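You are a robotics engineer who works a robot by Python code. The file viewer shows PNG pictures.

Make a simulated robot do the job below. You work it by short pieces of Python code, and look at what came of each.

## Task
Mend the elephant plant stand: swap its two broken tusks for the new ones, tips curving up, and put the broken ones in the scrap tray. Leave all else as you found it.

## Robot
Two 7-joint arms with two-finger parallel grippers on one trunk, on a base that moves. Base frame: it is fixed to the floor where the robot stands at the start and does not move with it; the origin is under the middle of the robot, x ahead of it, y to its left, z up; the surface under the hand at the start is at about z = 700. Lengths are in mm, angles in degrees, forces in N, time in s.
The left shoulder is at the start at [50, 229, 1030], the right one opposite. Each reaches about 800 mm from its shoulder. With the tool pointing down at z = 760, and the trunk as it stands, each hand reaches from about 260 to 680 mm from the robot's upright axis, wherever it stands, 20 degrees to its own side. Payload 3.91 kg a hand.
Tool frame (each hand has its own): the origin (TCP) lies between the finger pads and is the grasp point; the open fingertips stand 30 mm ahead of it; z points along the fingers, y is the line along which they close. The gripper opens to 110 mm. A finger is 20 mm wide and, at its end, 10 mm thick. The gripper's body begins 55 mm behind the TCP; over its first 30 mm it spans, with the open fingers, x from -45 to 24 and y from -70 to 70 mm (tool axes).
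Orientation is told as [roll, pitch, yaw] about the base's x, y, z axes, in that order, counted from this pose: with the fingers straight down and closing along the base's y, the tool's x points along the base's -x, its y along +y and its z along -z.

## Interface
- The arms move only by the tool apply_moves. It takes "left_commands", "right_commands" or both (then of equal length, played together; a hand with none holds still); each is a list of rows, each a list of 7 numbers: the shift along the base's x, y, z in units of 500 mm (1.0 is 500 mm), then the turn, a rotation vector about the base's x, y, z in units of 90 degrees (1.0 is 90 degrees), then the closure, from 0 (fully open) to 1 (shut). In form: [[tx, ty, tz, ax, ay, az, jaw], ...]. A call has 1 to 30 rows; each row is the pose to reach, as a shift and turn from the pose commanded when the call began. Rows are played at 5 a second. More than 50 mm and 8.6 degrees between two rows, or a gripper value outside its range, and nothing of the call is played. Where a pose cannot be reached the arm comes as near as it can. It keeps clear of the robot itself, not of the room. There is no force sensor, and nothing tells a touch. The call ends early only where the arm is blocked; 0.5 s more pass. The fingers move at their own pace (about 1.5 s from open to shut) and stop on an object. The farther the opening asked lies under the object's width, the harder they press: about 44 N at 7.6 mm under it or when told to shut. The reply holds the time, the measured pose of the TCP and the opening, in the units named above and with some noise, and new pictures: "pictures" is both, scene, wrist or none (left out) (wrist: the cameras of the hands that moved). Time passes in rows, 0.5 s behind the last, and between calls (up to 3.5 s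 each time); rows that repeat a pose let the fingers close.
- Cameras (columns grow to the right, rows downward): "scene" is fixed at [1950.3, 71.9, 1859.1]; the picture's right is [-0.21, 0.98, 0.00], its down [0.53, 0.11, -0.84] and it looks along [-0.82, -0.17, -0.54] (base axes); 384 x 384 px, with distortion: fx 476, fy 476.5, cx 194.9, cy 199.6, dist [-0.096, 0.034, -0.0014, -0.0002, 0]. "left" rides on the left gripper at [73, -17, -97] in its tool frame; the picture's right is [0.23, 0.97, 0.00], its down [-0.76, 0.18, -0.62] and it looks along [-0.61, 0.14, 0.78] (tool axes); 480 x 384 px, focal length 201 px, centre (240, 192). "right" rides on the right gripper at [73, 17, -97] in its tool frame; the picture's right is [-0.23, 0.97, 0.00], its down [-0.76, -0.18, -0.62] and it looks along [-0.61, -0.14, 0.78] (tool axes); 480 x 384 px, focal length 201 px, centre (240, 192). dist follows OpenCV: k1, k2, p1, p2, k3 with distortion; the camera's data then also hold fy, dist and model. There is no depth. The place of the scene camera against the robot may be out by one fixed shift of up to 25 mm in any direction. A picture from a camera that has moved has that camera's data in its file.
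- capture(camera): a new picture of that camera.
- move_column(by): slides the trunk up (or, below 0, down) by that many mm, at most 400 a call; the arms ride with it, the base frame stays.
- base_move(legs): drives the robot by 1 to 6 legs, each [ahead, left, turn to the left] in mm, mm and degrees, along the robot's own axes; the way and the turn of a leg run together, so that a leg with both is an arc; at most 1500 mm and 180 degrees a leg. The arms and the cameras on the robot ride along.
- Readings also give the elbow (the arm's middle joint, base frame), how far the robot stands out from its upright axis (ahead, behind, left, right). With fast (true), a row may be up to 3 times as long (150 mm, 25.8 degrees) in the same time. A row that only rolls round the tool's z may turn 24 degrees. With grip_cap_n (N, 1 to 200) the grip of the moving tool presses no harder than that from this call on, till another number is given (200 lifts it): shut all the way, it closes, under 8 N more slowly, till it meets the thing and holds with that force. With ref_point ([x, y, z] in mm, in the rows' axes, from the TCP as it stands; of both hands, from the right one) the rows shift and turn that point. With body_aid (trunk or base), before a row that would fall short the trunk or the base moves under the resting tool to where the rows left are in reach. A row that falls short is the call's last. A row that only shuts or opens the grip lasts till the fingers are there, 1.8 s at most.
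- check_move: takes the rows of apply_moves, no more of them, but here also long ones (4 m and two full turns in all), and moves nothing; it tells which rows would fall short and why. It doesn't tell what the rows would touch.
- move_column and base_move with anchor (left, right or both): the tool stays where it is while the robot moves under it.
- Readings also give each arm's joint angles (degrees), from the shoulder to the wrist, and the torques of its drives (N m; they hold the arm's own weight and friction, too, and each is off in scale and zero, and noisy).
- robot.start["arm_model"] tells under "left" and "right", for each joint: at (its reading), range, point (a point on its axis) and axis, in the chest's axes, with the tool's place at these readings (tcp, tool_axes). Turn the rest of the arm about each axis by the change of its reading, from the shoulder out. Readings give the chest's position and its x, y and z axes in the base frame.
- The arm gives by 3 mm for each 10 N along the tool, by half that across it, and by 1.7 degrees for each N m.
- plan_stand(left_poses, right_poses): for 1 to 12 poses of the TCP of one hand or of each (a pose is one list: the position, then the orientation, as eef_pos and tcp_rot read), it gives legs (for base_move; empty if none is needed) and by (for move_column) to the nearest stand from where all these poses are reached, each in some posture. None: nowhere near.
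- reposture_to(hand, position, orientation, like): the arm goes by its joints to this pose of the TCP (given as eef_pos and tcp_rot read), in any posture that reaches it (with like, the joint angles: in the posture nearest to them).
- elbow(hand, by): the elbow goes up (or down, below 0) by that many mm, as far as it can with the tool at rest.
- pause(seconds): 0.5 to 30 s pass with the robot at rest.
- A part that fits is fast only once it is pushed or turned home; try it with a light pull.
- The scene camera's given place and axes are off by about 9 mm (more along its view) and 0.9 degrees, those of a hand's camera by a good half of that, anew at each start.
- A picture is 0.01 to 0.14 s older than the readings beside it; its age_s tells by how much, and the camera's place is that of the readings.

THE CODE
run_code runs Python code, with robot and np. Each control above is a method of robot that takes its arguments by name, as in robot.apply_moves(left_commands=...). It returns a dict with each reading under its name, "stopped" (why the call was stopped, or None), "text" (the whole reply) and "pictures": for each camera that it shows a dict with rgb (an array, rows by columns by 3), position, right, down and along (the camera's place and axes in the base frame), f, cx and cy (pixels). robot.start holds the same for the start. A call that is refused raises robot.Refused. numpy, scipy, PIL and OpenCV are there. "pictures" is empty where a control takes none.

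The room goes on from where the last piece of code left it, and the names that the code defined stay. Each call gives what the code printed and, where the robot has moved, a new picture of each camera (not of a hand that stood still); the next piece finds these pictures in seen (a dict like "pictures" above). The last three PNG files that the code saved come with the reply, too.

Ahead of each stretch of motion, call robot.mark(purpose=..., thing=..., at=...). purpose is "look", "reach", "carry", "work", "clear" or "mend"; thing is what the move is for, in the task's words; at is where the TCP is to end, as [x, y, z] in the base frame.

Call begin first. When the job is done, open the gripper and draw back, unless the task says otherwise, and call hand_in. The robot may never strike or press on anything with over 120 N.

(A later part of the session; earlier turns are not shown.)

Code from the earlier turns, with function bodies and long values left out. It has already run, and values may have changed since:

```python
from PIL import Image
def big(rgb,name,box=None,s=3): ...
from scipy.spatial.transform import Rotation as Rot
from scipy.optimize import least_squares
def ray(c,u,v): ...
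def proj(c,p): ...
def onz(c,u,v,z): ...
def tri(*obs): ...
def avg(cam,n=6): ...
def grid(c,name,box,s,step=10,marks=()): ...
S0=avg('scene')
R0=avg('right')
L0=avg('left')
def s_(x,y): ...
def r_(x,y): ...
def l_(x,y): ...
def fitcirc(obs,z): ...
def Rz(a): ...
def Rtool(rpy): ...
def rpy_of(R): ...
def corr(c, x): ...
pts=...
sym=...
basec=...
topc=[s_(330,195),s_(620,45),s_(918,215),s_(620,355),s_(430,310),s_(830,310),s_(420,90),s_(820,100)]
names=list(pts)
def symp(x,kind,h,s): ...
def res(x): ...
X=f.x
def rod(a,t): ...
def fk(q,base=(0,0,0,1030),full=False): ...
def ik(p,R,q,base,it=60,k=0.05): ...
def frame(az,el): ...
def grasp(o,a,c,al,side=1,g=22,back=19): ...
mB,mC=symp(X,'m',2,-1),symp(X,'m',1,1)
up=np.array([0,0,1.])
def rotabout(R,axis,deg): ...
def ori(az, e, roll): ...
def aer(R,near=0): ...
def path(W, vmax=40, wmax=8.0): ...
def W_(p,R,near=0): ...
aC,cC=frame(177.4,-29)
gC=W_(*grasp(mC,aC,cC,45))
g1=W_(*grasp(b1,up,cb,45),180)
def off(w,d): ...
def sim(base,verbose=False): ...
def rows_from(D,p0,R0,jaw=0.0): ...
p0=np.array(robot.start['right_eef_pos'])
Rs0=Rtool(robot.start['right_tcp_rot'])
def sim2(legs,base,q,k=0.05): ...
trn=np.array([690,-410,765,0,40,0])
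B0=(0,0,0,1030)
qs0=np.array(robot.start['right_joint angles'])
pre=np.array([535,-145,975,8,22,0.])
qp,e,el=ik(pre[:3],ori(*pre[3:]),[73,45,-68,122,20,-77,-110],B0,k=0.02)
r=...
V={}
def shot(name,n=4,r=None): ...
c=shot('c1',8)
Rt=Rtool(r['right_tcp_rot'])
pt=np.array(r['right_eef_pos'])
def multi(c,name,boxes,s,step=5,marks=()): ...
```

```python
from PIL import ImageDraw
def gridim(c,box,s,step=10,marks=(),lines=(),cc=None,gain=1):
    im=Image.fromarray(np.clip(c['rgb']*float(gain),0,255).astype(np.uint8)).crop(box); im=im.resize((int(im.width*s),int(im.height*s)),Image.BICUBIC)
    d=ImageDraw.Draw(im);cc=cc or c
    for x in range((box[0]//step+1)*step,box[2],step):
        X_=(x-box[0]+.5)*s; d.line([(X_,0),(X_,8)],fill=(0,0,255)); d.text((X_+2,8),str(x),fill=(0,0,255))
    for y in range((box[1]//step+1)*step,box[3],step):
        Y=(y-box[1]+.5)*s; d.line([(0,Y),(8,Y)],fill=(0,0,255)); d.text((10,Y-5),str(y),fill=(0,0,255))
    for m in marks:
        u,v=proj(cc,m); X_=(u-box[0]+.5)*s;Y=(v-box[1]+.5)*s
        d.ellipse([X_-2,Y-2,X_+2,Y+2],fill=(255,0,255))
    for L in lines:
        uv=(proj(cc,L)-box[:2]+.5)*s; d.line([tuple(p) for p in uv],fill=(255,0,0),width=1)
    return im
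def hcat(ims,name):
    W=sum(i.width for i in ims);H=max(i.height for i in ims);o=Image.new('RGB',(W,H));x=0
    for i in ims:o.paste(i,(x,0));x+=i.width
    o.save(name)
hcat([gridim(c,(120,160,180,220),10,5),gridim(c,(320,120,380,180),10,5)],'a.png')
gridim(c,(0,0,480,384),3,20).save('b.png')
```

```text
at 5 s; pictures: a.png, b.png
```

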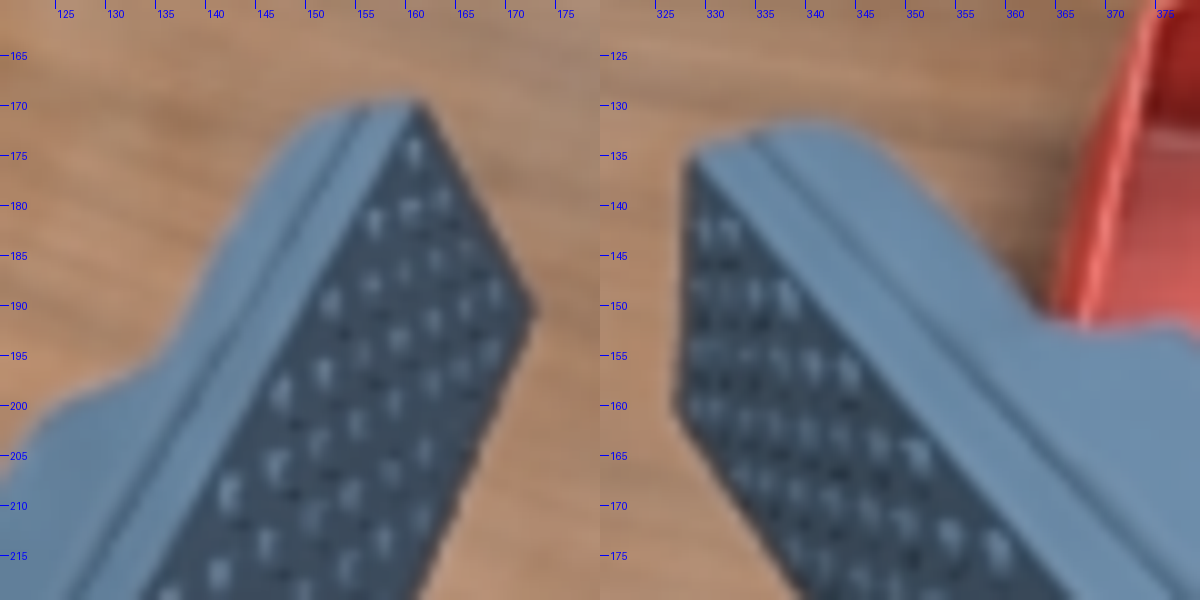

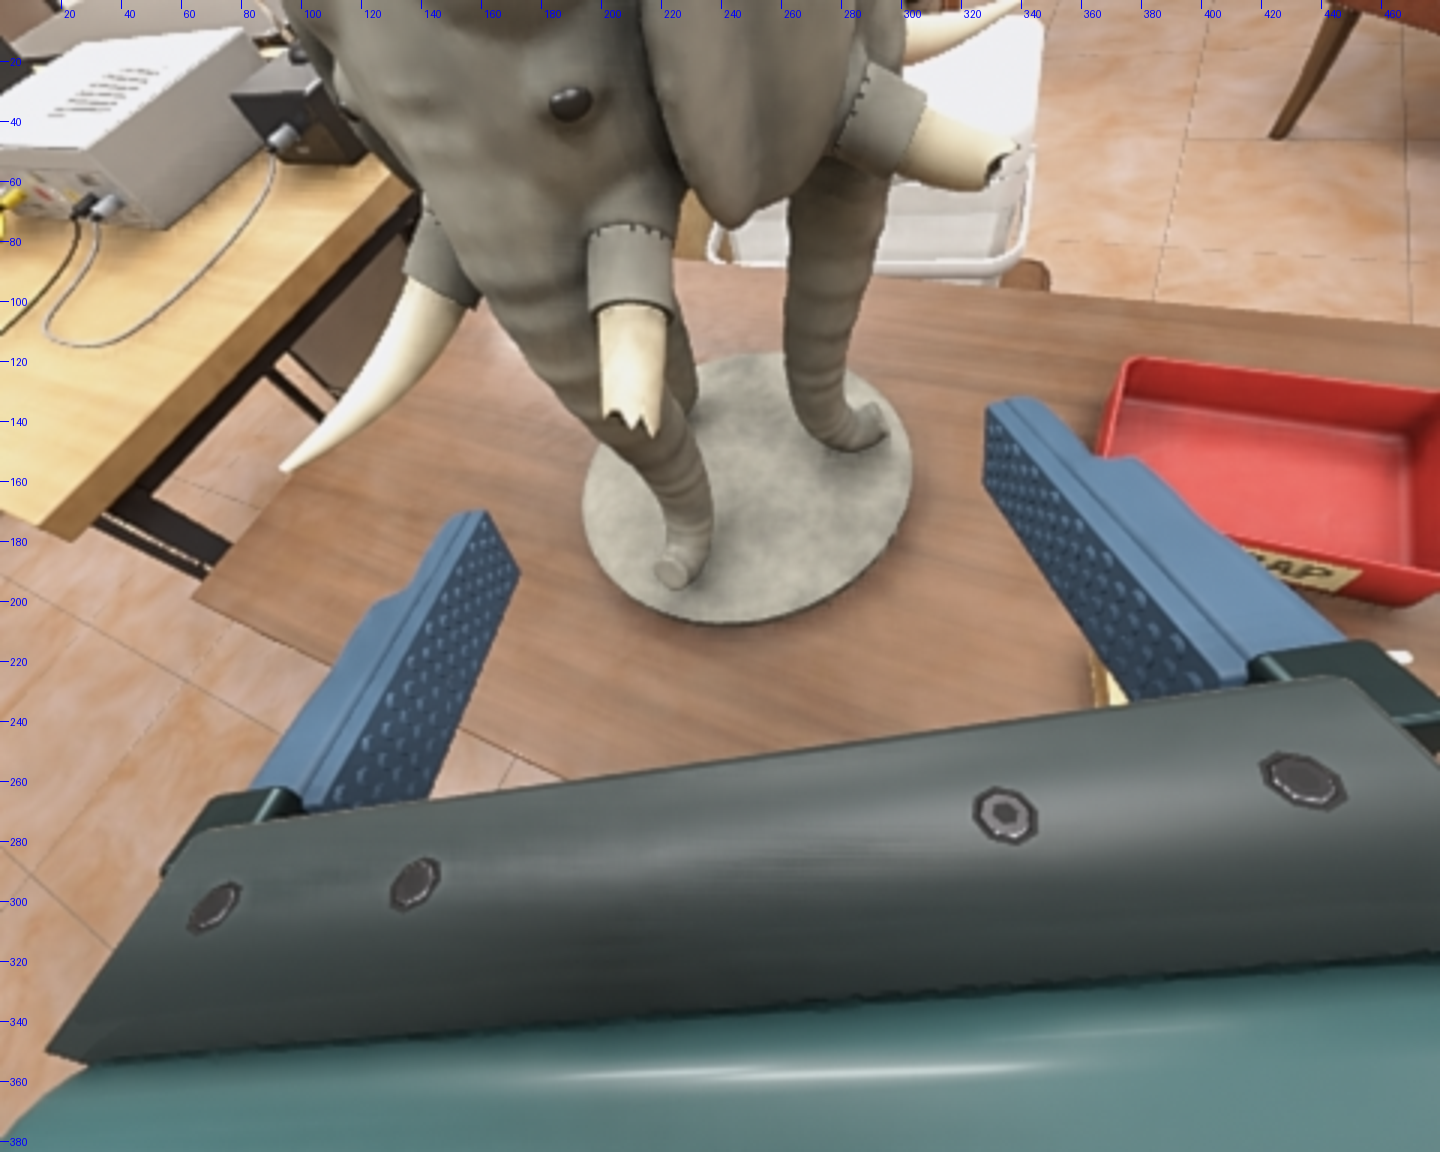

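```python
NOM=dict(position=np.array([73.,17,-97]),f=201.3,cx=240.,cy=192.)
al_=-NOM['position']/np.linalg.norm(NOM['position'])
M_=np.array([[-0.2277,0.9737,0],[-0.7614,-0.178,-0.6234],[-0.607,-0.142,0.782]]).T
U,_,Vt=np.linalg.svd(M_);M_=U@Vt
NOM['right'],NOM['down'],NOM['along']=M_.T
def toolpose(c):
    M=np.array([c['right'],c['down'],c['along']]).T;U,_,Vt=np.linalg.svd(M);R=U@Vt@M_.T
    return c['position']-R@NOM['position'],R
def curve_d(c,P,uv):
    q=proj(c,P);a=q[:-1];d=q[1:]-a;uv=np.array(uv)
    t=np.clip(((uv-a)*d).sum(1)/((d*d).sum(1)+1e-12),0,1);e=uv-(a+t[:,None]*d);i=np.argmin((e*e).sum(1))
    return np.sign(d[i,0]*e[i,1]-d[i,1]*e[i,0])*np.linalg.norm(e[i])
TH=np.linspace(0,2*np.pi,73)
def circ(o,a,r,th=TH):
    u=np.cross(a,[0.3,0.2,1.] if abs(a[2])<.9 else [1.,0,0]);u/=np.linalg.norm(u);v=np.cross(a,u)
    return o+r*(np.outer(np.cos(th),u)+np.outer(np.sin(th),v))
def tube_d(c,P,rad,uv):
    o,d=ray(c,*uv);q=P-o;z=q@d;e=np.linalg.norm(q-np.outer(z,d),axis=1)-rad;i=np.argmin(e)
    return e[i]/z[i]*c['f']
SS=np.linspace(0,1,120)
def tusk(o,a,c,sh):
    L,be,r0,r1,pw,pc=sh; th=np.radians(be)*((SS[1:]+SS[:-1])/2)**pc;ds=L/(len(SS)-1)
    P=o+np.outer(np.r_[0,np.cumsum(np.cos(th))*ds],a)+np.outer(np.r_[0,np.cumsum(np.sin(th))*ds],c)
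    return P,r0+(r1-r0)*SS**pw
class Par:
    def __init__(s): s.v={};s.sig={};s.mu={}
    def add(s,n,v,sig=None): s.v[n]=np.atleast_1d(np.array(v,float));s.mu[n]=s.v[n].copy();s.sig[n]=None if sig is None else np.broadcast_to(np.array(sig,float),s.v[n].shape)
    def fit(s,fn,names=None,loss='soft_l1'):
        names=names or list(s.v);sz=np.cumsum([0]+[len(s.v[n]) for n in names])
        def F(x):
            v=dict(s.v);v.update({n:x[a:b] for n,a,b in zip(names,sz,sz[1:])})
            return np.r_[fn(v),np.concatenate([[]]+[(v[n]-s.mu[n])/s.sig[n] for n in names if s.sig[n] is not None])]
        f=least_squares(F,np.concatenate([s.v[n] for n in names]),loss=loss,f_scale=2,x_scale='jac',max_nfev=40,diff_step=None)
        cov=np.linalg.pinv(f.jac.T@f.jac);s.sd={}
        for n,a,b in zip(names,sz,sz[1:]): s.v[n]=f.x[a:b];s.sd[n]=np.sqrt(np.diag(cov)[a:b])
        return f
    def show(s,names):
        for n in names: print(n,np.round(s.v[n],2).tolist(),'+-',np.round(s.sd.get(n,0),2).tolist())
Q=Par()
Q.add('cs',np.zeros(6),[15]*3+[.6]*3);Q.add('cr',np.zeros(6),[3]*3+[.35]*3);Q.add('cl',np.zeros(6),[3]*3+[.35]*3)
Q.add('st',[774,-94,38.4]);Q.add('so',[99.6,48.3,942,19,-29]);Q.add('sl',[13.5,28]);Q.add('sh',[97,38,11,2,1.3,1],[20,20,3,1,.5,.3])
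Q.add('disc',[710,126,1120,120]);Q.add('fin',[10,30,0],[.5,.7,.3]);Q.add('scr',[20,45,-65,20,25,-65],20)
for n in names: Q.add('p_'+n,X[31+3*names.index(n):34+3*names.index(n)])
V['S0'],V['R0'],V['L0']=S0,R0,L0
vn={id(S0):'S0',id(R0):'R0',id(L0):'L0'}
def cam(v,n):
    c=corr(V[n],v['cs'] if n[0]=='S' else v['cl'] if n[0]=='L' else v['cr'])
    if 'd_'+n in v: c=corr(c,v['d_'+n])
    return c
def sock(v,h,s):
    st,so=v['st'],v['so'];yaw=st[2]+120*h
    o=np.array([st[0],st[1],0])+Rz(yaw)@np.array([so[0],s*so[1],so[2]])
    return (o,)+frame(yaw+s*so[3],so[4])
KC,KB,KG=(1,1),(2,-1),(1,-1)
OB=[]
def ob(view,kind,key,ptsl,box=(0,0),s=1,sig=.5):
    for x,y in ptsl: OB.append((view,kind,key,(box[0]+x/s-.5,box[1]+y/s-.5) if s!=1 else (x,y),sig))
bx=(180,65)
ob('c1','sleeve',KC,[(160,140),(162,390),(440,160),(446,390)],bx,10);ob('c1','rim',KC,[(300,348),(200,365),(400,367)],bx,10);ob('c1','rear',KC,[(290,94),(190,115),(400,122)],bx,10)
ob('c1','tusk',KC,[(194,410),(203,600),(209,720),(421,420),(414,600),(403,740)],bx,10)
bx=(270,10)
ob('c1','sleeve',KB,[(200,103),(380,203),(85,420),(255,500)],bx,10);ob('c1','rim',KB,[(388,230),(348,350),(300,450)],bx,10);ob('c1','rear',KB,[(190,130),(140,260),(90,385)],bx,10)
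ob('c1','tusk',KB,[(290,478),(420,523),(550,538),(400,262),(520,315),(640,350)],bx,10)
bx=(100,20)
ob('c1','sleeve',KG,[(165,212),(139,280)],bx,4,.8);ob('c1','rim',KG,[(150,290),(190,310),(225,328)],bx,4,.8);ob('c1','tusk',KG,[(125,340),(70,440),(200,365),(130,455),(50,515)],bx,4,.8)
ob('c1','tip',KG,[(283,469)],(0,0),3,.7)
ob('c1','base',None,[(378,600),(430,705),(570,750),(720,708),(815,545),(770,445),(610,390)],bx,4,.8)
for k,h,s,(c_,u,v_) in sym: ob(vn[id(c_)],'mouth' if k=='m' else 'tip',(h,s),[(u,v_)],sig=1.5 if k=='m' else .7)
for c_,u,v_ in basec: ob(vn[id(c_)],'base',None,[(u,v_)],sig=.8)
for c_,u,v_ in topc: ob(vn[id(c_)],'top',None,[(u,v_)],sig=.8)
for n in names:
    for c_,u,v_ in pts[n]: ob(vn[id(c_)],'pt',n,[(u,v_)],sig=.6)
ob('c1','pt','stub',[(338.5,48.3)],sig=1)
FO=[(110,1,-1,(161.3,169.3),[(133,219.5)]),(110,-1,-1,(173.3,190.5),[(161,219.5)]),(110,1,1,(328.3,134.7),[(366.7,179.5)]),(110,-1,1,(326.7,160.5),[(339.5,179.5)])]
def resid(v,detail=False):
    C={};r=[];TK={};out=[]
    for view,kind,key,uv,sig in OB:
        if view not in C:C[view]=cam(v,view)
        c=C[view]
        if kind in('sleeve','rim','rear','tusk','tip','mouth','hole','tbase'):
            if key not in TK:
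                fr=sock(v,*key) if isinstance(key,tuple) else FR(v,key)
                TK[key]=fr+tusk(*fr,v['sh'])
            o,a,cu,P,rad=TK[key]
        if kind=='sleeve': e=tube_d(c,o+np.outer(np.linspace(-45,15,150),a),v['sl'][0],uv)
        elif kind=='rim': e=curve_d(c,circ(o,a,v['sl'][0]),uv)
        elif kind=='hole': e=curve_d(c,circ(o,a,v['hole'][0]),uv)
        elif kind=='tbase': e=curve_d(c,circ(o,a,v['sh'][2]),uv)
        elif kind=='rear': e=curve_d(c,circ(o-a*v['sl'][1],a,v['sl'][0]),uv)
        elif kind=='tusk': e=tube_d(c,P,rad,uv)
        elif kind=='tip': e=proj(c,P[-1])-uv
        elif kind=='mouth': e=proj(c,o)-uv
        elif kind=='base': e=curve_d(c,circ(np.r_[v['st'][:2],v['disc'][0]],up,v['disc'][1]),uv)
        elif kind=='top': e=curve_d(c,circ(np.r_[v['st'][:2],v['disc'][2]],up,v['disc'][3]),uv)
        elif kind=='pt': e=proj(c,v['p_'+key])-uv
        r+=list(np.atleast_1d(e)/sig);out.append((view,kind,key,np.round(e,1)))
    ct=corr(NOM,v['cr']);w,zt,dy=v['fin']
    for W,sx,sy,uv,ed in FO:
        p=np.array([sx*w,sy*(W/2+dy),zt]);e=proj(ct,p)-uv;r+=list(e/.4);out.append(('fin',sx,sy,np.round(e,1)))
        for uv in ed: e=curve_d(ct,np.array([p,p-[0,0,70]]),uv);r.append(e/.5);out.append(('edge',sx,sy,np.round(e,1)))
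    for p,a_,b_ in((v['scr'][:3],(70.8,302.2),(434,259.8)),(v['scr'][3:],(137.8,294.3),(334.6,271.3))):
        e=np.r_[proj(ct,p*[1,-1,1])-a_,proj(ct,p)-b_];r+=list(e/.5);out.append(('scr',0,0,np.round(e,1)))
    r.append((v['scr'][0]-v['scr'][3])/.1);r.append((v['scr'][2]-v['scr'][5])/.1)
    zb=np.array([v['p_'+n][2] for n in names[:4]]);r+=list((zb-zb.mean())/.5)
    return out if detail else np.array(r)
import time;t=time.time()
f=Q.fit(resid);print(f.cost,len(f.fun),time.time()-t)
Q.show(['cs','cr','cl','st','so','sl','sh','disc','fin','scr','p_t1','p_t2','p_bnr'])
for k in (KC,KB): print(sock(Q.v,*k)[0])
print([o for o in resid(Q.v,True) if np.abs(o[3]).max()>.9 or o[0] in('fin','edge','scr')])
```

```text
30.70250626197195 195 46.65718960762024
cs [-3.15, -10.33, 5.14, -0.04, -0.43, -0.26] +- [6.26, 7.24, 10.28, 0.26, 0.23, 0.24]
cr [-2.68, -2.93, 9.83, -0.31, 0.32, -0.05] +- [0.23, 0.59, 0.92, 0.1, 0.07, 0.07]
cl [2.17, -3.01, -2.08, 0.42, 0.14, -0.19] +- [1.98, 1.98, 2.02, 0.25, 0.23, 0.19]
st [770.56, -91.64, 38.48] +- [2.22, 0.73, 0.19]
so [100.53, 46.67, 939.68, 19.66, -28.4] +- [0.78, 0.54, 1.28, 0.51, 0.9]
sl [14.61, 24.48] +- [0.25, 0.38]
sh [95.81, 35.43, 11.48, 1.91, 1.52, 0.97] +- [0.86, 2.62, 0.33, 0.9, 0.21, 0.14]
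disc [708.56, 125.94, 1117.82, 120.66] +- [2.8, 0.93, 2.3, 1.5]
fin [9.43, 29.67, 0.14] +- [0.14, 0.66, 0.3]
scr [22.34, 46.1, -62.73, 22.35, 25.26, -62.72] +- [0.59, 0.6, 0.91, 0.6, 0.34, 0.91]
p_t1 [505.46, -361.92, 810.25] +- [1.96, 1.46, 3.49]
p_t2 [575.47, -370.89, 810.45] +- [2.29, 1.53, 3.25]
p_bnr [465.64, -366.29, 721.36] +- [1.45, 1.37, 2.99]
[659.9 -98.2 939.7]
[ 739.2 -198.   939.7]
[('R0', 'mouth', (2, -1), array([-0.4,  1.4])), ('R0', 'mouth', (1, 1), array([ 2. , -1.3])), ('R0', 'base', None, np.float64(-1.7)), ('fin', 1, -1, array([-0. , -0.1])), ('edge', 1, -1, np.float64(0.2)), ('fin', -1, -1, array([-0.2, -0.2])), ('edge', -1, -1, np.float64(0.1)), ('fin', 1, 1, array([-0.1, -0.3])), ('edge', 1, 1, np.float64(-0.1)), ('fin', -1, 1, array([0.2, 0.4])), ('edge', -1, 1, np.float64(-0.1)), ('scr', 0, 0, array([-0. ,  0.1, -0. , -0.2])), ('scr', 0, 0, array([ 0.1,  0.1,  0. , -0. ]))]
at 5 s; pictures: none, as the robot has not moved
```

```python
cur=np.r_[pre,0.0]
def J(width): return 1-width/110
def brief(r):
    print('t',r['time_s'],'stop',r['stopped'],'pos',r['right_eef_pos'],'rot',r['right_tcp_rot'],'w',r['right_grip_width']);print(' q',r['right_joint angles'],'tq',r['right_joint torques'],'elb',r['right_elbow'],'chest',r['chest position'])
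def plan(*W,vmax=40,wmax=8.0,ease=True):
    W=[cur]+[np.array(w,float) for w in W]
    D=path(W,vmax,wmax)
    return D
def chk(D):
    r=robot.check_move(right_commands=rows_from(D,cur[:3],ori(*cur[3:6])));print(r['text']);return r
def play(D,**kw):
    global cur,last
    for i in range(0,len(D),30):
        d=D[i:i+30]
        r=robot.apply_moves(right_commands=rows_from(d,cur[:3],ori(*cur[3:6])),**kw);last=r
        brief(r)
        if r['stopped']: print('STOPPED',r['text']);return r
        cur=np.array(d[-1],float)
    print(' err',np.array(r['right_eef_pos'])-cur[:3],np.degrees(Rot.from_matrix(Rtool(r['right_tcp_rot'])@ori(*cur[3:6]).T).as_rotvec()))
    return r
oC,aC,cC=sock(Q.v,*KC)
gC=W_(*grasp(oC,aC,cC,45,g=21,back=19));print(gC)
zC=ori(*gC[3:])[:,2]
D=plan(np.r_[off(gC,-42*zC),J(50)],vmax=16)
print(D);chk(D)
r=play(D)
c=shot('c2',8)
def model_lines(v,keys,full=False):
    L=[]
    for k in keys:
        o,a,cu=sock(v,*k) if isinstance(k,tuple) else FR(v,k)
        if isinstance(k,tuple): L+=[circ(o,a,v['sl'][0]),circ(o-a*v['sl'][1],a,v['sl'][0])]
        P,rad=tusk(o,a,cu,v['sh']);L.append(P)
    return L
gridim(c,(140,40,380,240),5,10,lines=model_lines(Q.v,[KC,KB,KG]),cc=cam(Q.v,'c2')).save('a.png')
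gridim(c,(140,40,380,240),5,10).save('b.png')
```

```text
[623.3 -97.  935.1  -1.9  16.6   0. ]
[[ 544.6 -135.1  969.4    6.    20.9    0.     0.1]
 [ 554.2 -125.3  963.8    4.1   19.8    0.     0.2]
 [ 563.8 -115.4  958.3    2.1   18.8    0.     0.3]
 [ 573.4 -105.6  952.7    0.1   17.7    0.     0.4]
 [ 583.   -95.7  947.1   -1.9   16.6    0.     0.5]]
every row is in reach
t 6.0 stop None pos [581.2, -96.3, 946.9] rot [0.2, 73.7, 178.5] w 49.6
 q [76.6, 32.0, -79.5, 111.0, 8.2, -81.8, -100.0] tq [8.47, 0.71, 9.77, 1.19, -0.74, 0.25, 0.0] elb [314.3, -373.9, 968.0] chest [0.2, -0.3, 1026.3]
 err [-1.8 -0.6 -0.2] [-0.1 -0.3  0.2]
at 6 s; pictures: scene, right, a.png, b.png
```

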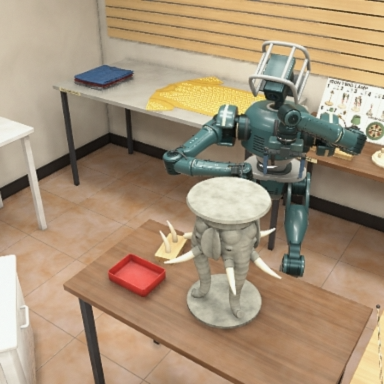

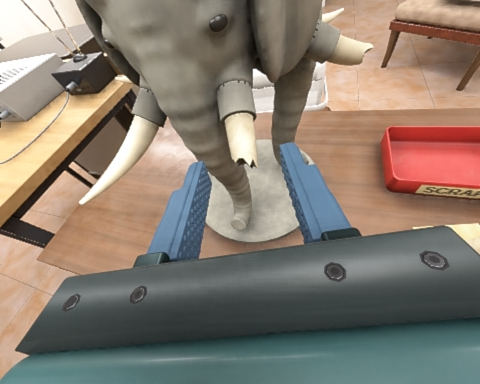

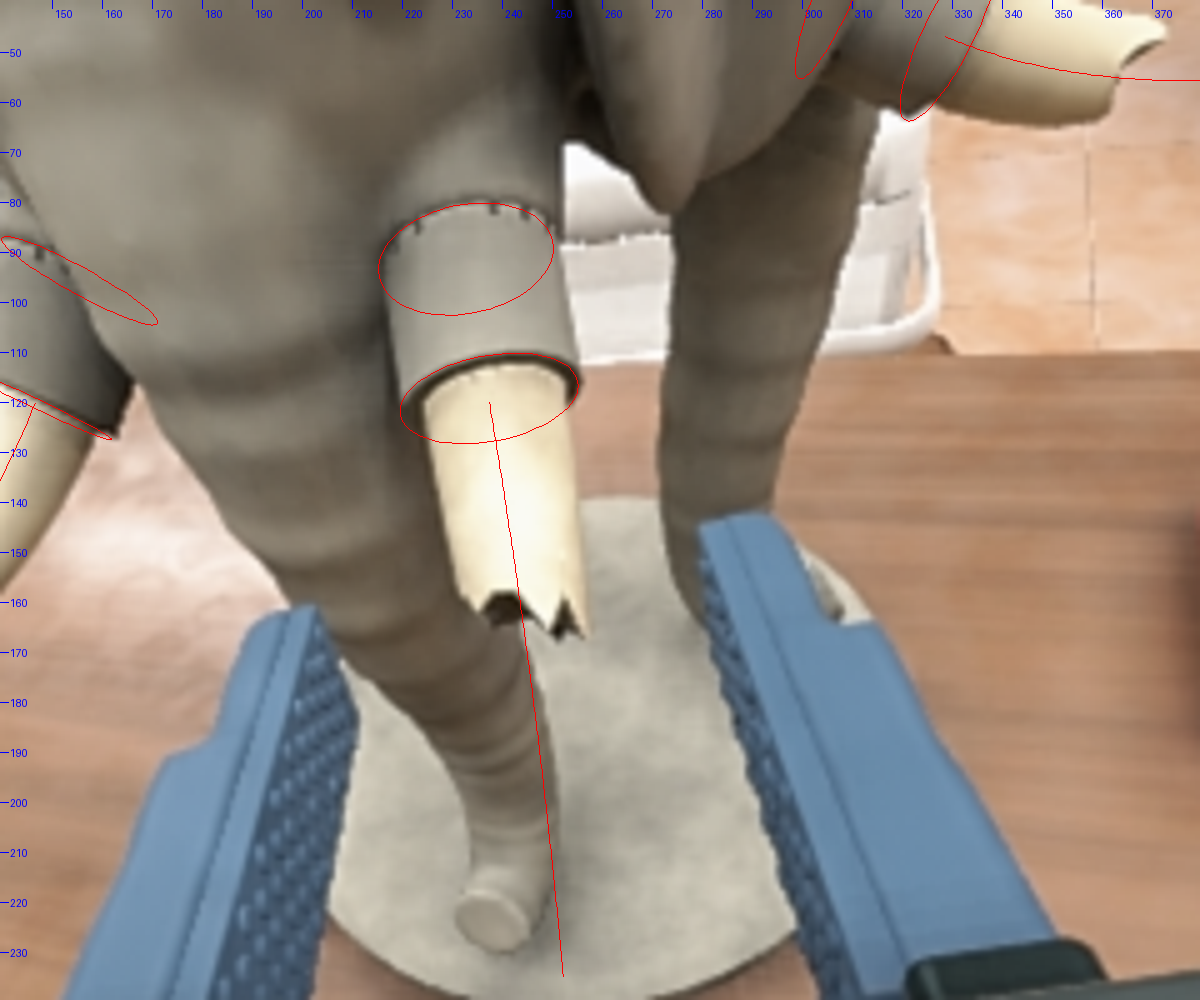

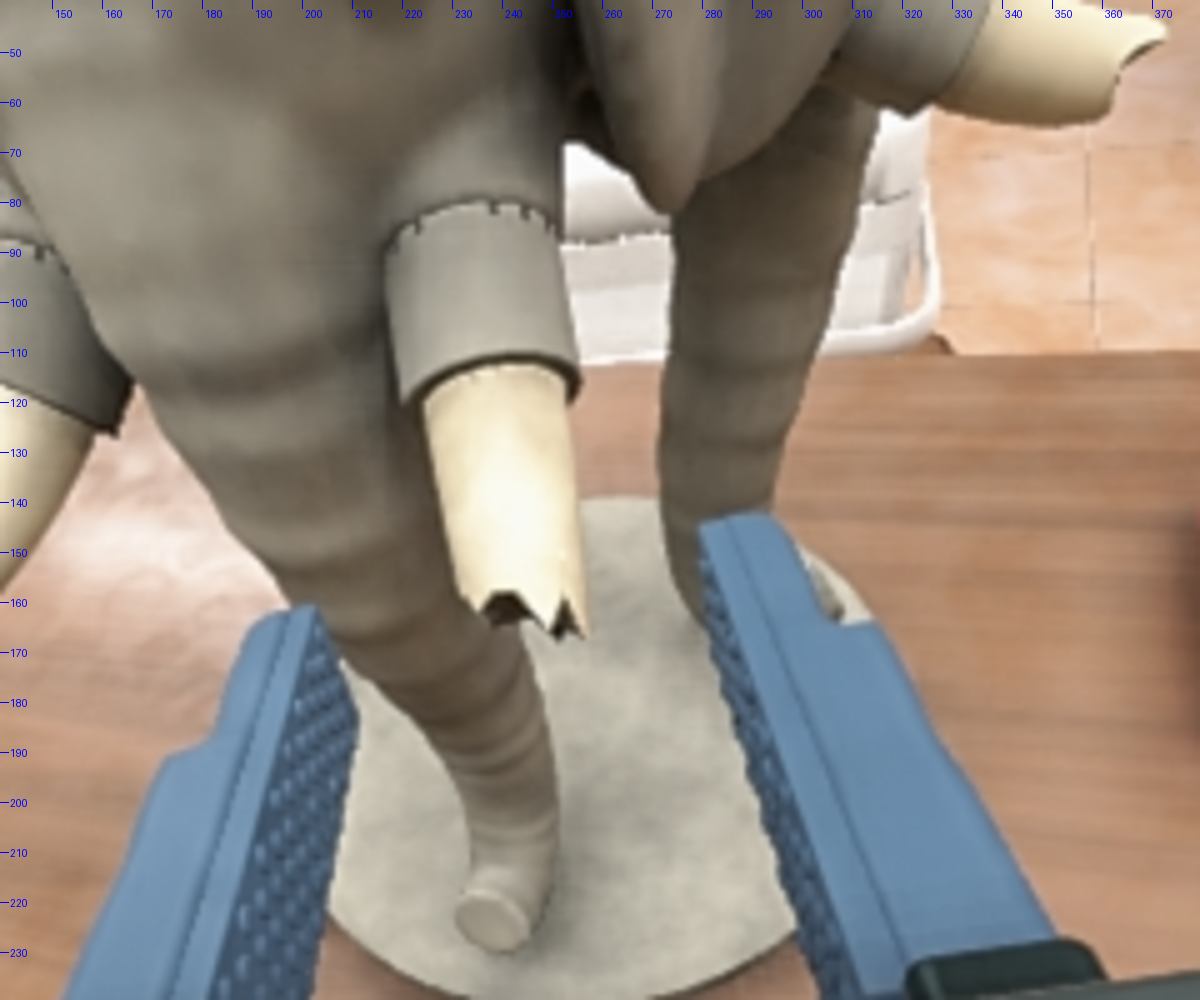

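```python
print(toolpose(V['c2'])[0],aer(toolpose(V['c2'])[1]),cur)
print(toolpose(V['c1'])[0],aer(toolpose(V['c1'])[1]),pre)
bx=(140,40)
ob('c2','sleeve',KC,[(385,270),(400,390),(564,245),(579,370)],bx,5);ob('c2','rim',KC,[(500,353),(440,372),(560,360)],bx,5);ob('c2','rear',KC,[(480,199),(415,220),(545,213)],bx,5)
ob('c2','tusk',KC,[(426,420),(442,510),(457,590),(570,420),(580,520),(585,600)],bx,5)
ob('c2','sleeve',KB,[(850,88),(900,111)],bx,5);ob('c2','rim',KB,[(975,45),(945,90)],bx,5);ob('c2','tusk',KB,[(960,113),(1030,126),(1090,124)],bx,5)
ob('c2','rim',KG,[(20,390),(90,423)],bx,5);ob('c2','sleeve',KG,[(130,395),(118,430)],bx,5,.7);ob('c2','tusk',KG,[(85,455),(20,565)],bx,5)
ob('c2','pt','stub',[(1165,33)],bx,5,1);ob('c2','tip',KG,[(80.5,203.5)],sig=1)
ob('c2','base',None,[(600,497),(330,905),(420,980),(720,975),(790,935),(850,580)],bx,5,.8)
FO+=[(49.6,1,-1,(140+315/5-.5,40+605/5-.5),[]),(49.6,-1,-1,(140+360/5-.5,40+715/5-.5),[(140+310/5-.5,40+980/5-.5)]),(49.6,1,1,(140+699/5-.5,40+523/5-.5),[])]
Q.sig['cr']=np.array([3,3,8,.35,.35,.35]);Q.sig['fin']=np.array([.5,1.5,.3])
for n in('c1','c2','R0'):Q.add('d_'+n,np.zeros(6),[.4]*3+[.08]*3)
t=time.time();f=Q.fit(resid);print(f.cost,len(f.fun),time.time()-t)
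Q.show(['cs','cr','cl','st','so','sl','sh','disc','fin','p_t1','p_t2','p_bnr','d_c1','d_c2'])
for k in (KC,KB): print(sock(Q.v,*k)[0])
print([o for o in resid(Q.v,True) if np.abs(o[3]).max()>.9])
```

```text
[582.2 -96.5 947.4] [np.float64(-1.8586971295008823), np.float64(16.384861211705147), np.float64(-0.24917269837039813)] [583.  -95.7 947.1  -1.9  16.6   0.    0.5]
[ 534.5 -145.5  975.5] [np.float64(7.753465190619484), np.float64(22.146222807953116), np.float64(-0.0653992375074676)] [ 535. -145.  975.    8.   22.    0.]
39.86260147189637 259 19.089908838272095
cs [-2.76, -10.91, 10.14, 0.02, -0.45, -0.25] +- [6.3, 7.11, 9.06, 0.25, 0.23, 0.24]
cr [-2.41, -3.29, 9.2, -0.38, 0.21, -0.02] +- [0.24, 0.82, 1.05, 0.12, 0.09, 0.07]
cl [1.19, -3.5, -2.95, 0.38, 0.09, -0.19] +- [1.84, 1.98, 2.05, 0.24, 0.23, 0.19]
st [769.05, -92.31, 38.47] +- [1.74, 0.57, 0.16]
so [99.99, 46.69, 941.02, 19.14, -29.24] +- [0.61, 0.36, 0.99, 0.34, 0.71]
sl [14.49, 24.41] +- [0.16, 0.3]
sh [95.44, 35.64, 11.44, 1.83, 1.53, 0.89] +- [0.71, 1.97, 0.22, 0.89, 0.16, 0.1]
disc [711.6, 125.7, 1118.93, 120.36] +- [2.24, 0.76, 2.27, 1.46]
fin [9.5, 30.36, 0.66] +- [0.12, 1.03, 0.26]
p_t1 [504.5, -361.82, 812.57] +- [1.89, 1.53, 3.22]
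p_t2 [574.29, -370.86, 812.73] +- [2.16, 1.59, 2.97]
p_bnr [464.93, -366.12, 723.89] +- [1.44, 1.46, 2.56]
d_c1 [0.12, 0.05, -0.12, 0.04, 0.07, -0.01] +- [0.35, 0.35, 0.36, 0.07, 0.08, 0.07]
d_c2 [-0.07, -0.11, 0.17, -0.04, -0.05, 0.03] +- [0.34, 0.35, 0.37, 0.07, 0.08, 0.07]
[658.9 -99.  941. ]
[ 737.6 -198.1  941. ]
[('S0', 'mouth', (0, -1), array([-0.2,  1. ])), ('R0', 'mouth', (2, -1), array([-0.2,  1.2])), ('R0', 'mouth', (1, 1), array([ 2. , -1.3])), ('R0', 'base', None, np.float64(-1.6)), ('L0', 'base', None, np.float64(-1.1)), ('c2', 'base', None, np.float64(1.0))]
at 6 s; pictures: none, as the robot has not moved
```

```python
oC,aC,cC=sock(Q.v,*KC)
gC=W_(*grasp(oC,aC,cC,45,g=21,back=19));gC[:3]+=[.5,.6,0];print(gC)
D=plan(np.r_[gC,J(36)],vmax=14)
r=play(D)
c=shot('c3',6);print(toolpose(c)[0],aer(toolpose(c)[1]))
p,R=toolpose(c);print('mouth in tool',R.T@(oC-p),R.T@aC)
gridim(c,(140,60,340,250),5,10,lines=model_lines(Q.v,[KC]),cc=cam(Q.v,'c3')).save('a.png')
```

```text
[622.8 -96.9 935.9  -2.4  15.8  -0. ]
t 6.9 stop None pos [623.4, -96.5, 935.6] rot [-0.1, 74.1, 177.5] w 35.6
 q [76.1, 29.5, -80.0, 101.6, 6.8, -75.2, -100.1] tq [9.51, 1.04, 9.99, 1.53, -0.68, 0.31, -0.07] elb [322.9, -363.6, 965.0] chest [0.2, -0.2, 1026.3]
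 err [ 0.6  0.4 -0.3] [ 0.   0.1 -0. ]
[621.4 -95.6 935.7] [np.float64(-2.3141812116967397), np.float64(15.969539460123745), np.float64(0.11186724574303038)]
mouth in tool [15.5  1.9 34.7] [-0.7  0.  -0.7]
at 7 s; pictures: scene, right, a.png
```

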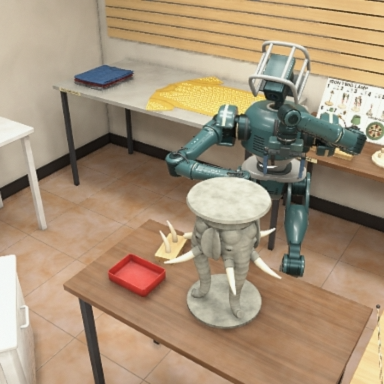

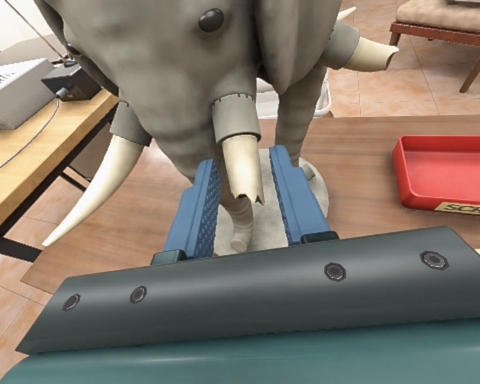

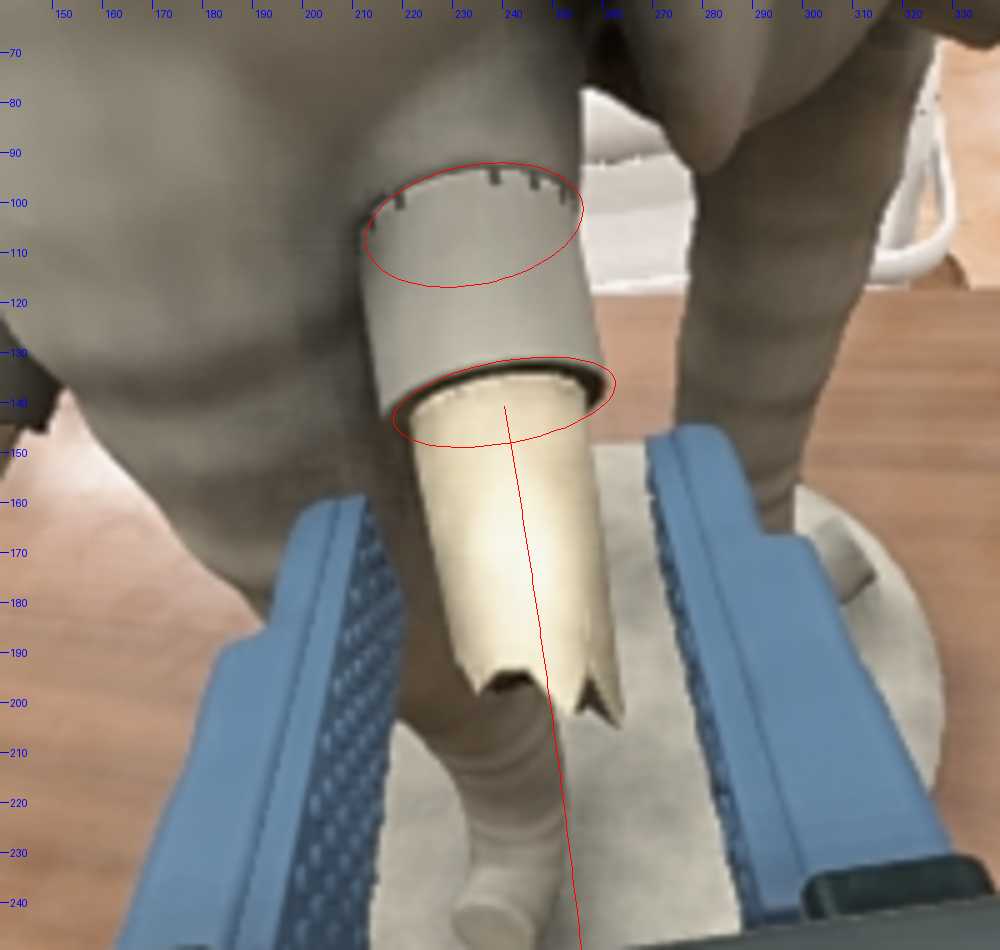

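```python
def setpose(c,p,R):
    c['position']=p+R@NOM['position'];c['right'],c['down'],c['along']=(R@M_).T
def fuse(c,cmd,r,wc=.5):
    p,R=toolpose(c);c['raw']=(p,R);w=[wc,(1-wc)/2,(1-wc)/2]
    pp=np.average([cmd[:3],r['right_eef_pos'],p],0,w)
    RR=Rot.from_matrix([ori(*cmd[3:6]),Rtool(r['right_tcp_rot']),R]).mean(w).as_matrix()
    setpose(c,pp,RR);return c
fuse(V['c3'],cur,last)
fuse(V['c2'],np.array([583,-95.7,947.1,-1.86,16.6,0]),{'right_eef_pos':[581.2,-96.3,946.9],'right_tcp_rot':[0.2,73.7,178.5]})
fuse(V['c1'],pre,{'right_eef_pos':[534.8,-145.1,974.8],'right_tcp_rot':[0.2,67.9,-172.0]})
def look(name,n=6,wc=.5):
    c=shot(name,n);p,R=toolpose(c);print(name,'cam-cmd',p-cur[:3],np.degrees(Rot.from_matrix(R@ori(*cur[3:6]).T).as_rotvec()));return fuse(c,cur,last,wc)
S1=avg('scene')
w=cur.copy();w[6]=1
r=play(np.array([w]))
c=look('c4');gridim(c,(140,60,340,250),4,10,lines=model_lines(Q.v,[KC]),cc=cam(Q.v,'c4')).save('a.png')
robot.mark(purpose='work',thing='broken tusk facing the robot: pull it out of its socket',at=[float(v) for v in cur[:3]+50*aC])
r=play(plan(off(cur,8*aC),vmax=2.7))
c=look('c5');gridim(c,(140,60,340,250),4,10,lines=model_lines(Q.v,[KC]),cc=cam(Q.v,'c5')).save('b.png')
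```

```text
t 7.7 stop None pos [623.3, -97.0, 935.9] rot [-0.8, 74.2, 176.9] w 20.3
 q [76.1, 29.6, -79.9, 101.7, 6.8, -75.1, -100.0] tq [8.95, 0.09, 9.43, 1.64, -0.69, 0.38, -0.12] elb [320.6, -363.3, 961.0] chest [0.2, -0.3, 1026.3]
 err [ 0.5 -0.1 -0. ] [0.2 0.  0.1]
c4 cam-cmd [-0.7  0.9 -0.4] [0.1 0.  0.1]
t 8.8 stop None pos [617.2, -97.0, 932.1] rot [0.0, 74.1, 177.6] w 20.3
 q [75.6, 30.0, -80.2, 103.2, 6.2, -76.1, -99.7] tq [9.1, 0.49, 10.03, 1.16, -0.84, 0.32, -0.03] elb [319.8, -364.4, 960.2] chest [0.1, -0.2, 1026.3]
 err [ 1.3 -0.4  0.1] [ 0.   0.1 -0. ]
c5 cam-cmd [-1.2  0.8  0.7] [-0.   0.1  0.1]
at 9 s; pictures: scene, right, a.png, b.png
```

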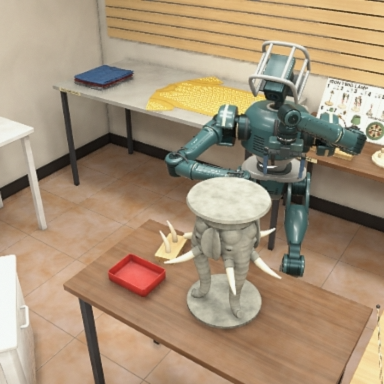

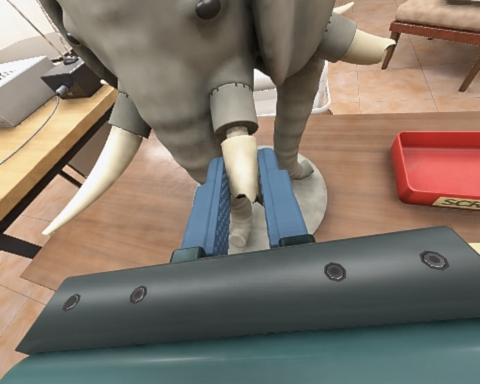

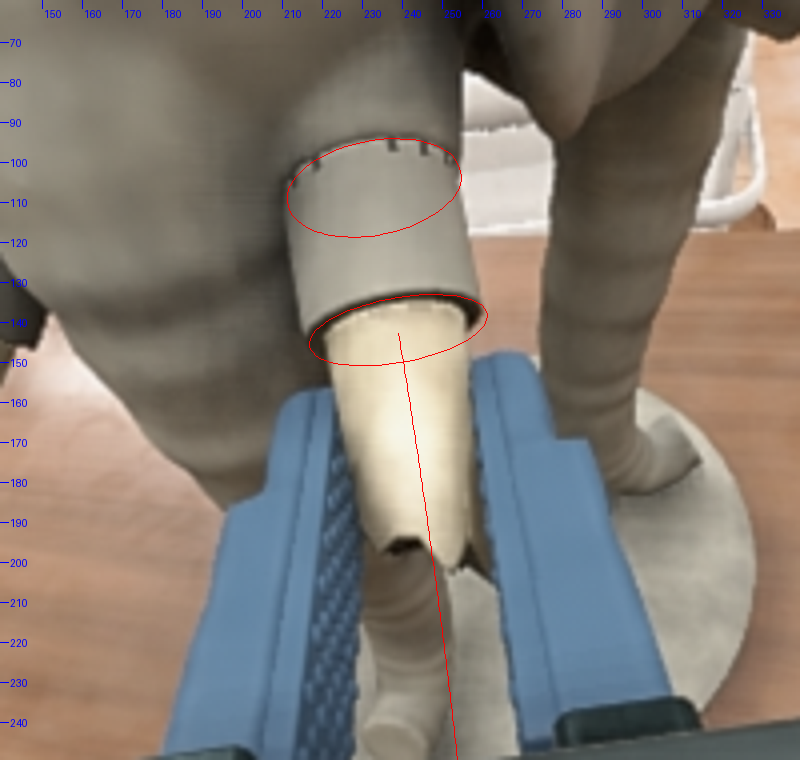

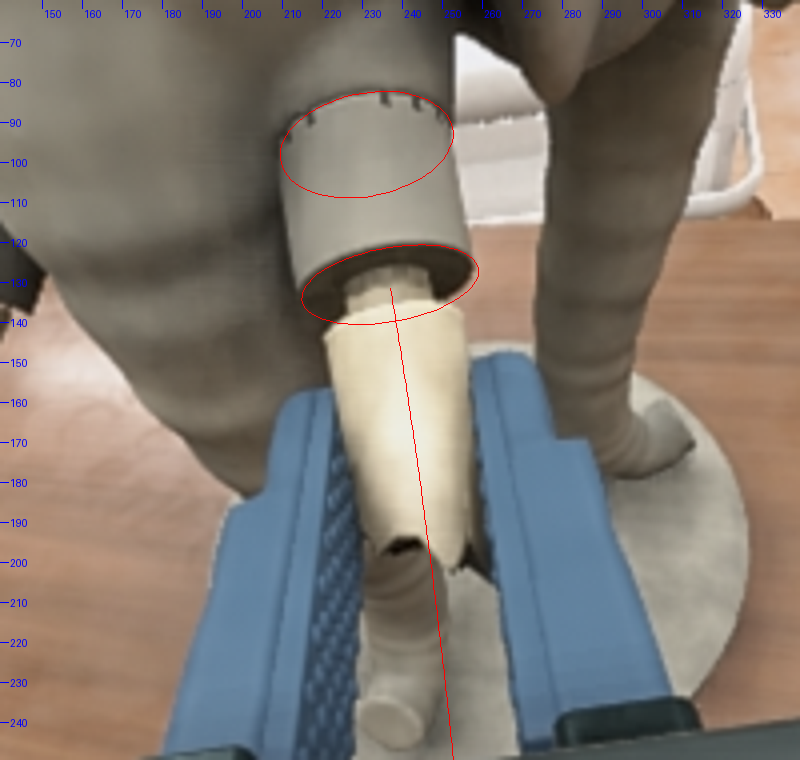

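```python
r=play(plan(off(cur,34*aC),vmax=8.5))
c=look('c6',8)
hcat([gridim(c,(195,50,275,210),7,5,lines=model_lines(Q.v,[KC])[:2],cc=cam(Q.v,'c6')),gridim(c,(195,50,275,210),7,5,gain=1.6)],'a.png')
```

```text
t 10.0 stop None pos [586.4, -94.1, 915.5] rot [-0.1, 74.1, 177.5] w 20.3
 q [73.1, 31.4, -81.4, 109.2, 3.2, -80.1, -97.3] tq [8.96, 0.11, 9.51, 1.5, -0.68, 0.04, -0.11] elb [315.3, -373.4, 951.3] chest [0.2, -0.2, 1026.3]
 err [0.2 1.3 0.1] [ 0.   0.1 -0. ]
c6 cam-cmd [-0.9  0.3  1.3] [0.  0.2 0.2]
at 10 s; pictures: scene, right, a.png
```

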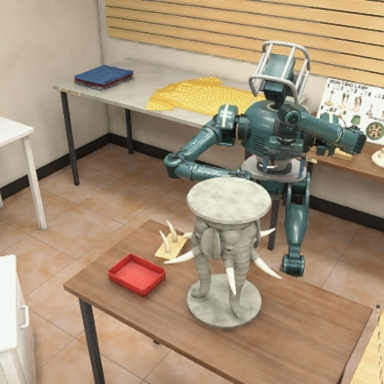

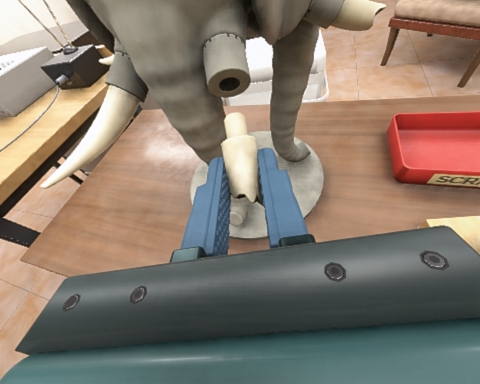

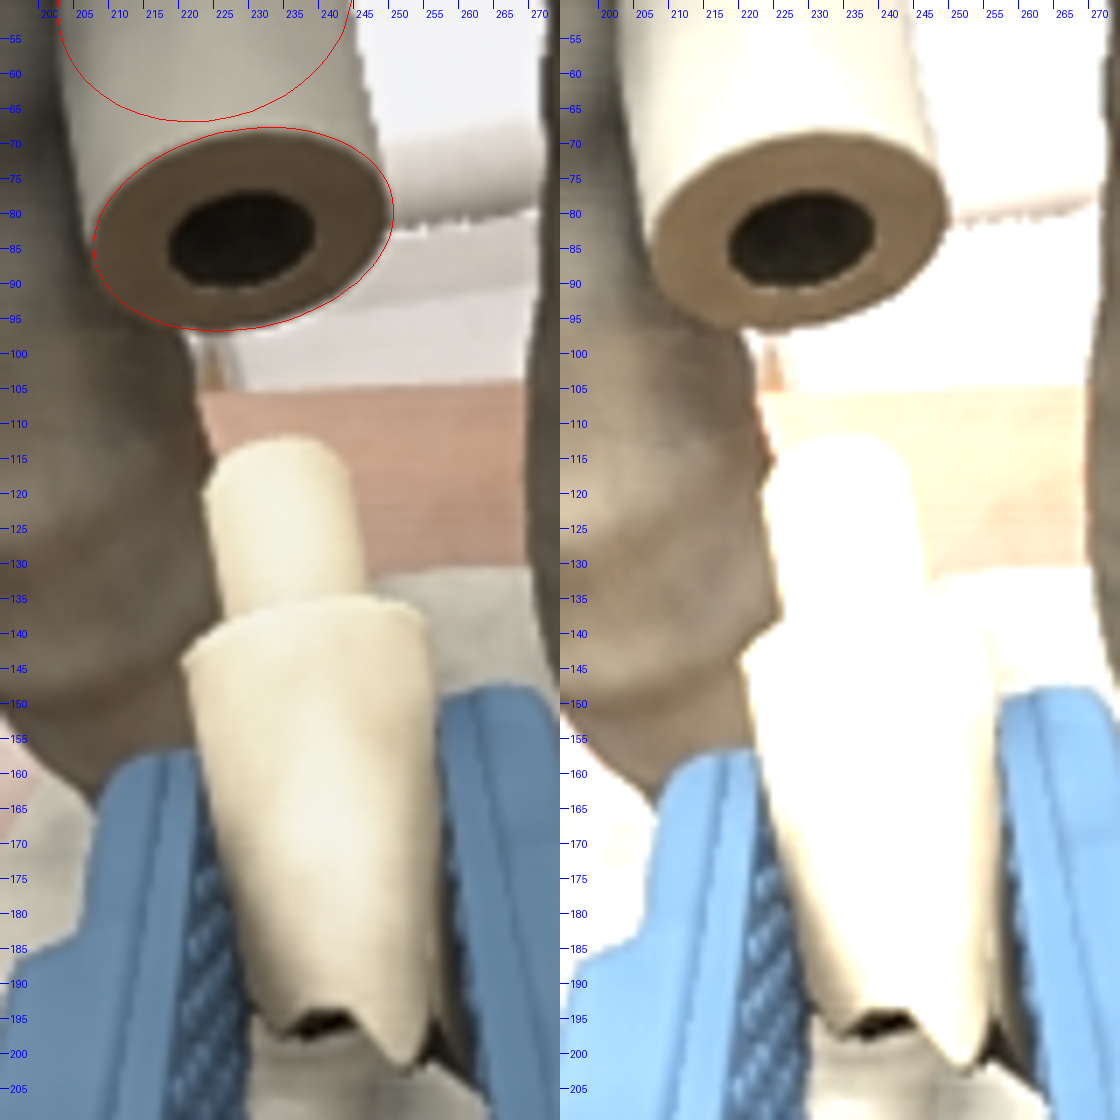

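```python
bx=(195,50)
Q.add('hole',[7.1])
ob('c6','hole',KC,[(168,245),(316,232),(250,191),(228,289),(195,205),(295,268),(297,200),(183,278)],bx,7,.4)
ob('c6','rim',KC,[(265,131),(220,333),(390,215),(92,250),(150,161),(340,290),(350,153)],bx,7,.4)
ob('c6','sleeve',KC,[(60,30),(80,200),(354,20),(380,150)],bx,7)
bx=(140,60)
ob('c3','sleeve',KC,[(361,260),(380,400),(584,250),(603,365)],bx,5);ob('c3','rim',KC,[(520,360),(430,385),(585,365)],bx,5);ob('c3','rear',KC,[(490,166),(410,188),(560,180)],bx,5)
ob('c3','tusk',KC,[(413,440),(432,550),(452,640),(590,440),(605,550),(618,650)],bx,5)
for n in('c3','c6'):Q.add('d_'+n,np.zeros(6),[.4]*3+[.08]*3)
t=time.time();f=Q.fit(resid);print(f.cost,len(f.fun),time.time()-t)
Q.show(['cr','st','so','sl','hole','sh','disc','fin','p_t1','p_t2','p_bnr','d_c3','d_c6'])
for k in (KC,KB): print(sock(Q.v,*k)[0])
gC_used=gC.copy();aC_used=aC.copy()
c6=cam(Q.v,'c6');R0c=cam(Q.v,'R0')
print('tray',[onz(R0c,*r_(*p)[1:],738) for p in [(52,487),(370,520),(330,686),(48,657)]])
for z in (735,740,745): print(z,onz(c6,393,113.5,z),onz(c6,404,167,z),onz(cam(Q.v,'c1'),375,119,z))
print('table',tri((R0c,161.2,75),(cam(Q.v,'S0'),150,218.5)))
zt_=ori(-18,52,0)[:,2]
trC=np.r_[np.array([714,-440,724.])-19*zt_,-18,52,0,1]
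D=plan(np.r_[590,-170,905,-6,22,0,1],np.r_[660,-360,830,-14,42,0,1],off(trC,[-4,4,32]),trC,vmax=36);print(D);chk(D)
```

```text
46.54507774760031 306 31.567103385925293
cr [-2.48, -2.9, 8.78, -0.33, 0.24, -0.03] +- [0.24, 0.77, 1.0, 0.11, 0.09, 0.07]
st [769.21, -91.84, 38.48] +- [1.54, 0.46, 0.16]
so [100.01, 46.78, 941.05, 19.14, -29.38] +- [0.54, 0.33, 0.83, 0.27, 0.49]
sl [14.5, 24.4] +- [0.12, 0.24]
hole [7.25] +- [0.14]
sh [95.57, 35.64, 11.4, 1.89, 1.6, 0.88] +- [0.66, 1.9, 0.17, 0.89, 0.15, 0.09]
disc [711.57, 125.78, 1119.03, 120.44] +- [1.95, 0.69, 2.24, 1.44]
fin [9.5, 29.95, 0.69] +- [0.12, 0.98, 0.26]
p_t1 [504.49, -361.69, 812.45] +- [1.87, 1.52, 3.13]
p_t2 [574.34, -370.69, 812.6] +- [2.12, 1.58, 2.87]
p_bnr [464.87, -365.96, 723.63] +- [1.42, 1.45, 2.4]
d_c3 [-0.11, 0.4, 0.2, -0.04, -0.01, 0.0] +- [0.27, 0.33, 0.38, 0.08, 0.08, 0.08]
d_c6 [0.02, -0.1, -0.11, 0.01, 0.0, -0.0] +- [0.27, 0.33, 0.37, 0.08, 0.08, 0.08]
[659.  -98.7 941. ]
[ 737.7 -197.7  941. ]
tray [array([ 640.5, -472. ,  738. ]), array([ 698.5, -316.5,  738. ]), array([ 814.2, -361. ,  738. ]), array([ 754.3, -514.8,  738. ])]
735 [ 819.3 -363.4  735. ] [ 700.6 -317.2  735. ] [ 816.6 -359.9  735. ]
740 [ 813.8 -358.7  740. ] [ 697.3 -313.3  740. ] [ 811.7 -357.   740. ]
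745 [ 808.3 -353.9  745. ] [ 694.  -309.5  745. ] [ 806.7 -354.2  745. ]
table (array([ 352.3, -481.1,  697.5]), [0.5, 0.5])
[[ 587.2 -130.9  911.5   -4.1   18.6   -0.     1. ]
 [ 589.7 -166.1  905.7   -5.8   21.6   -0.     1. ]
 [ 594.7 -200.6  897.9   -7.3   24.9    0.     1. ]
 [ 603.9 -233.7  887.9   -8.7   28.1    0.     1. ]
 [ 615.8 -265.3  876.3  -10.    31.3    0.     1. ]
 [ 629.3 -295.7  863.2  -11.2   34.6    0.     1. ]
 [ 643.5 -325.3  848.9  -12.4   37.9    0.     1. ]
 [ 657.4 -354.3  833.3  -13.7   41.3    0.     1. ]
 [ 671.1 -383.1  817.1  -15.3   45.2    0.     1. ]
 [ 685.5 -410.6  799.4  -16.9   49.2    0.     1. ]
 [ 698.1 -431.5  773.9  -18.    52.     0.     1. ]
 [ 702.9 -436.4  739.   -18.    52.     0.     1. ]]
every row is in reach
at 10 s; pictures: scene
```

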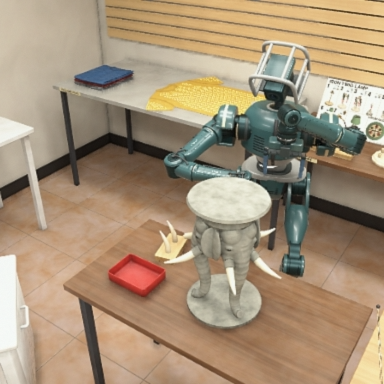

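```python
zt_=ori(-15,55,0)[:,2]
trC=np.r_[np.array([714,-436,723.])-19*zt_,-15,55,0,1]
robot.mark(purpose='carry',thing='broken tusk to the scrap tray',at=[float(v) for v in trC[:3]])
D=plan(np.r_[590,-170,910,-6,23,0,1],np.r_[668,-360,845,-13,46,0,1],off(trC,[-2,3,36]),trC,vmax=34)
k=chk(D)
if 'every row' in k['text']:
    r=play(D)
    c=look('t1');gridim(c,(60,40,420,300),3,20).save('a.png')
    S2=avg('scene');gridim(S2,(90,170,230,320),6,10).save('b.png')
```

```text
every row is in reach
t 13.1 stop None pos [704.0, -432.3, 738.7] rot [-0.2, 34.9, 164.8] w 20.3
 q [70.7, 34.4, -72.9, 36.2, 64.0, -47.5, -159.0] tq [10.51, 2.65, 5.11, 1.59, -0.16, 0.6, -0.02] elb [303.4, -390.7, 947.2] chest [0.0, 0.1, 1031.6]
 err [0.5 0.9 0.1] [ 0.2  0.1 -0.1]
t1 cam-cmd [-0.3  1.1  1.1] [ 0.2  0.1 -0.1]
at 13 s; pictures: scene, right, a.png, b.png
```

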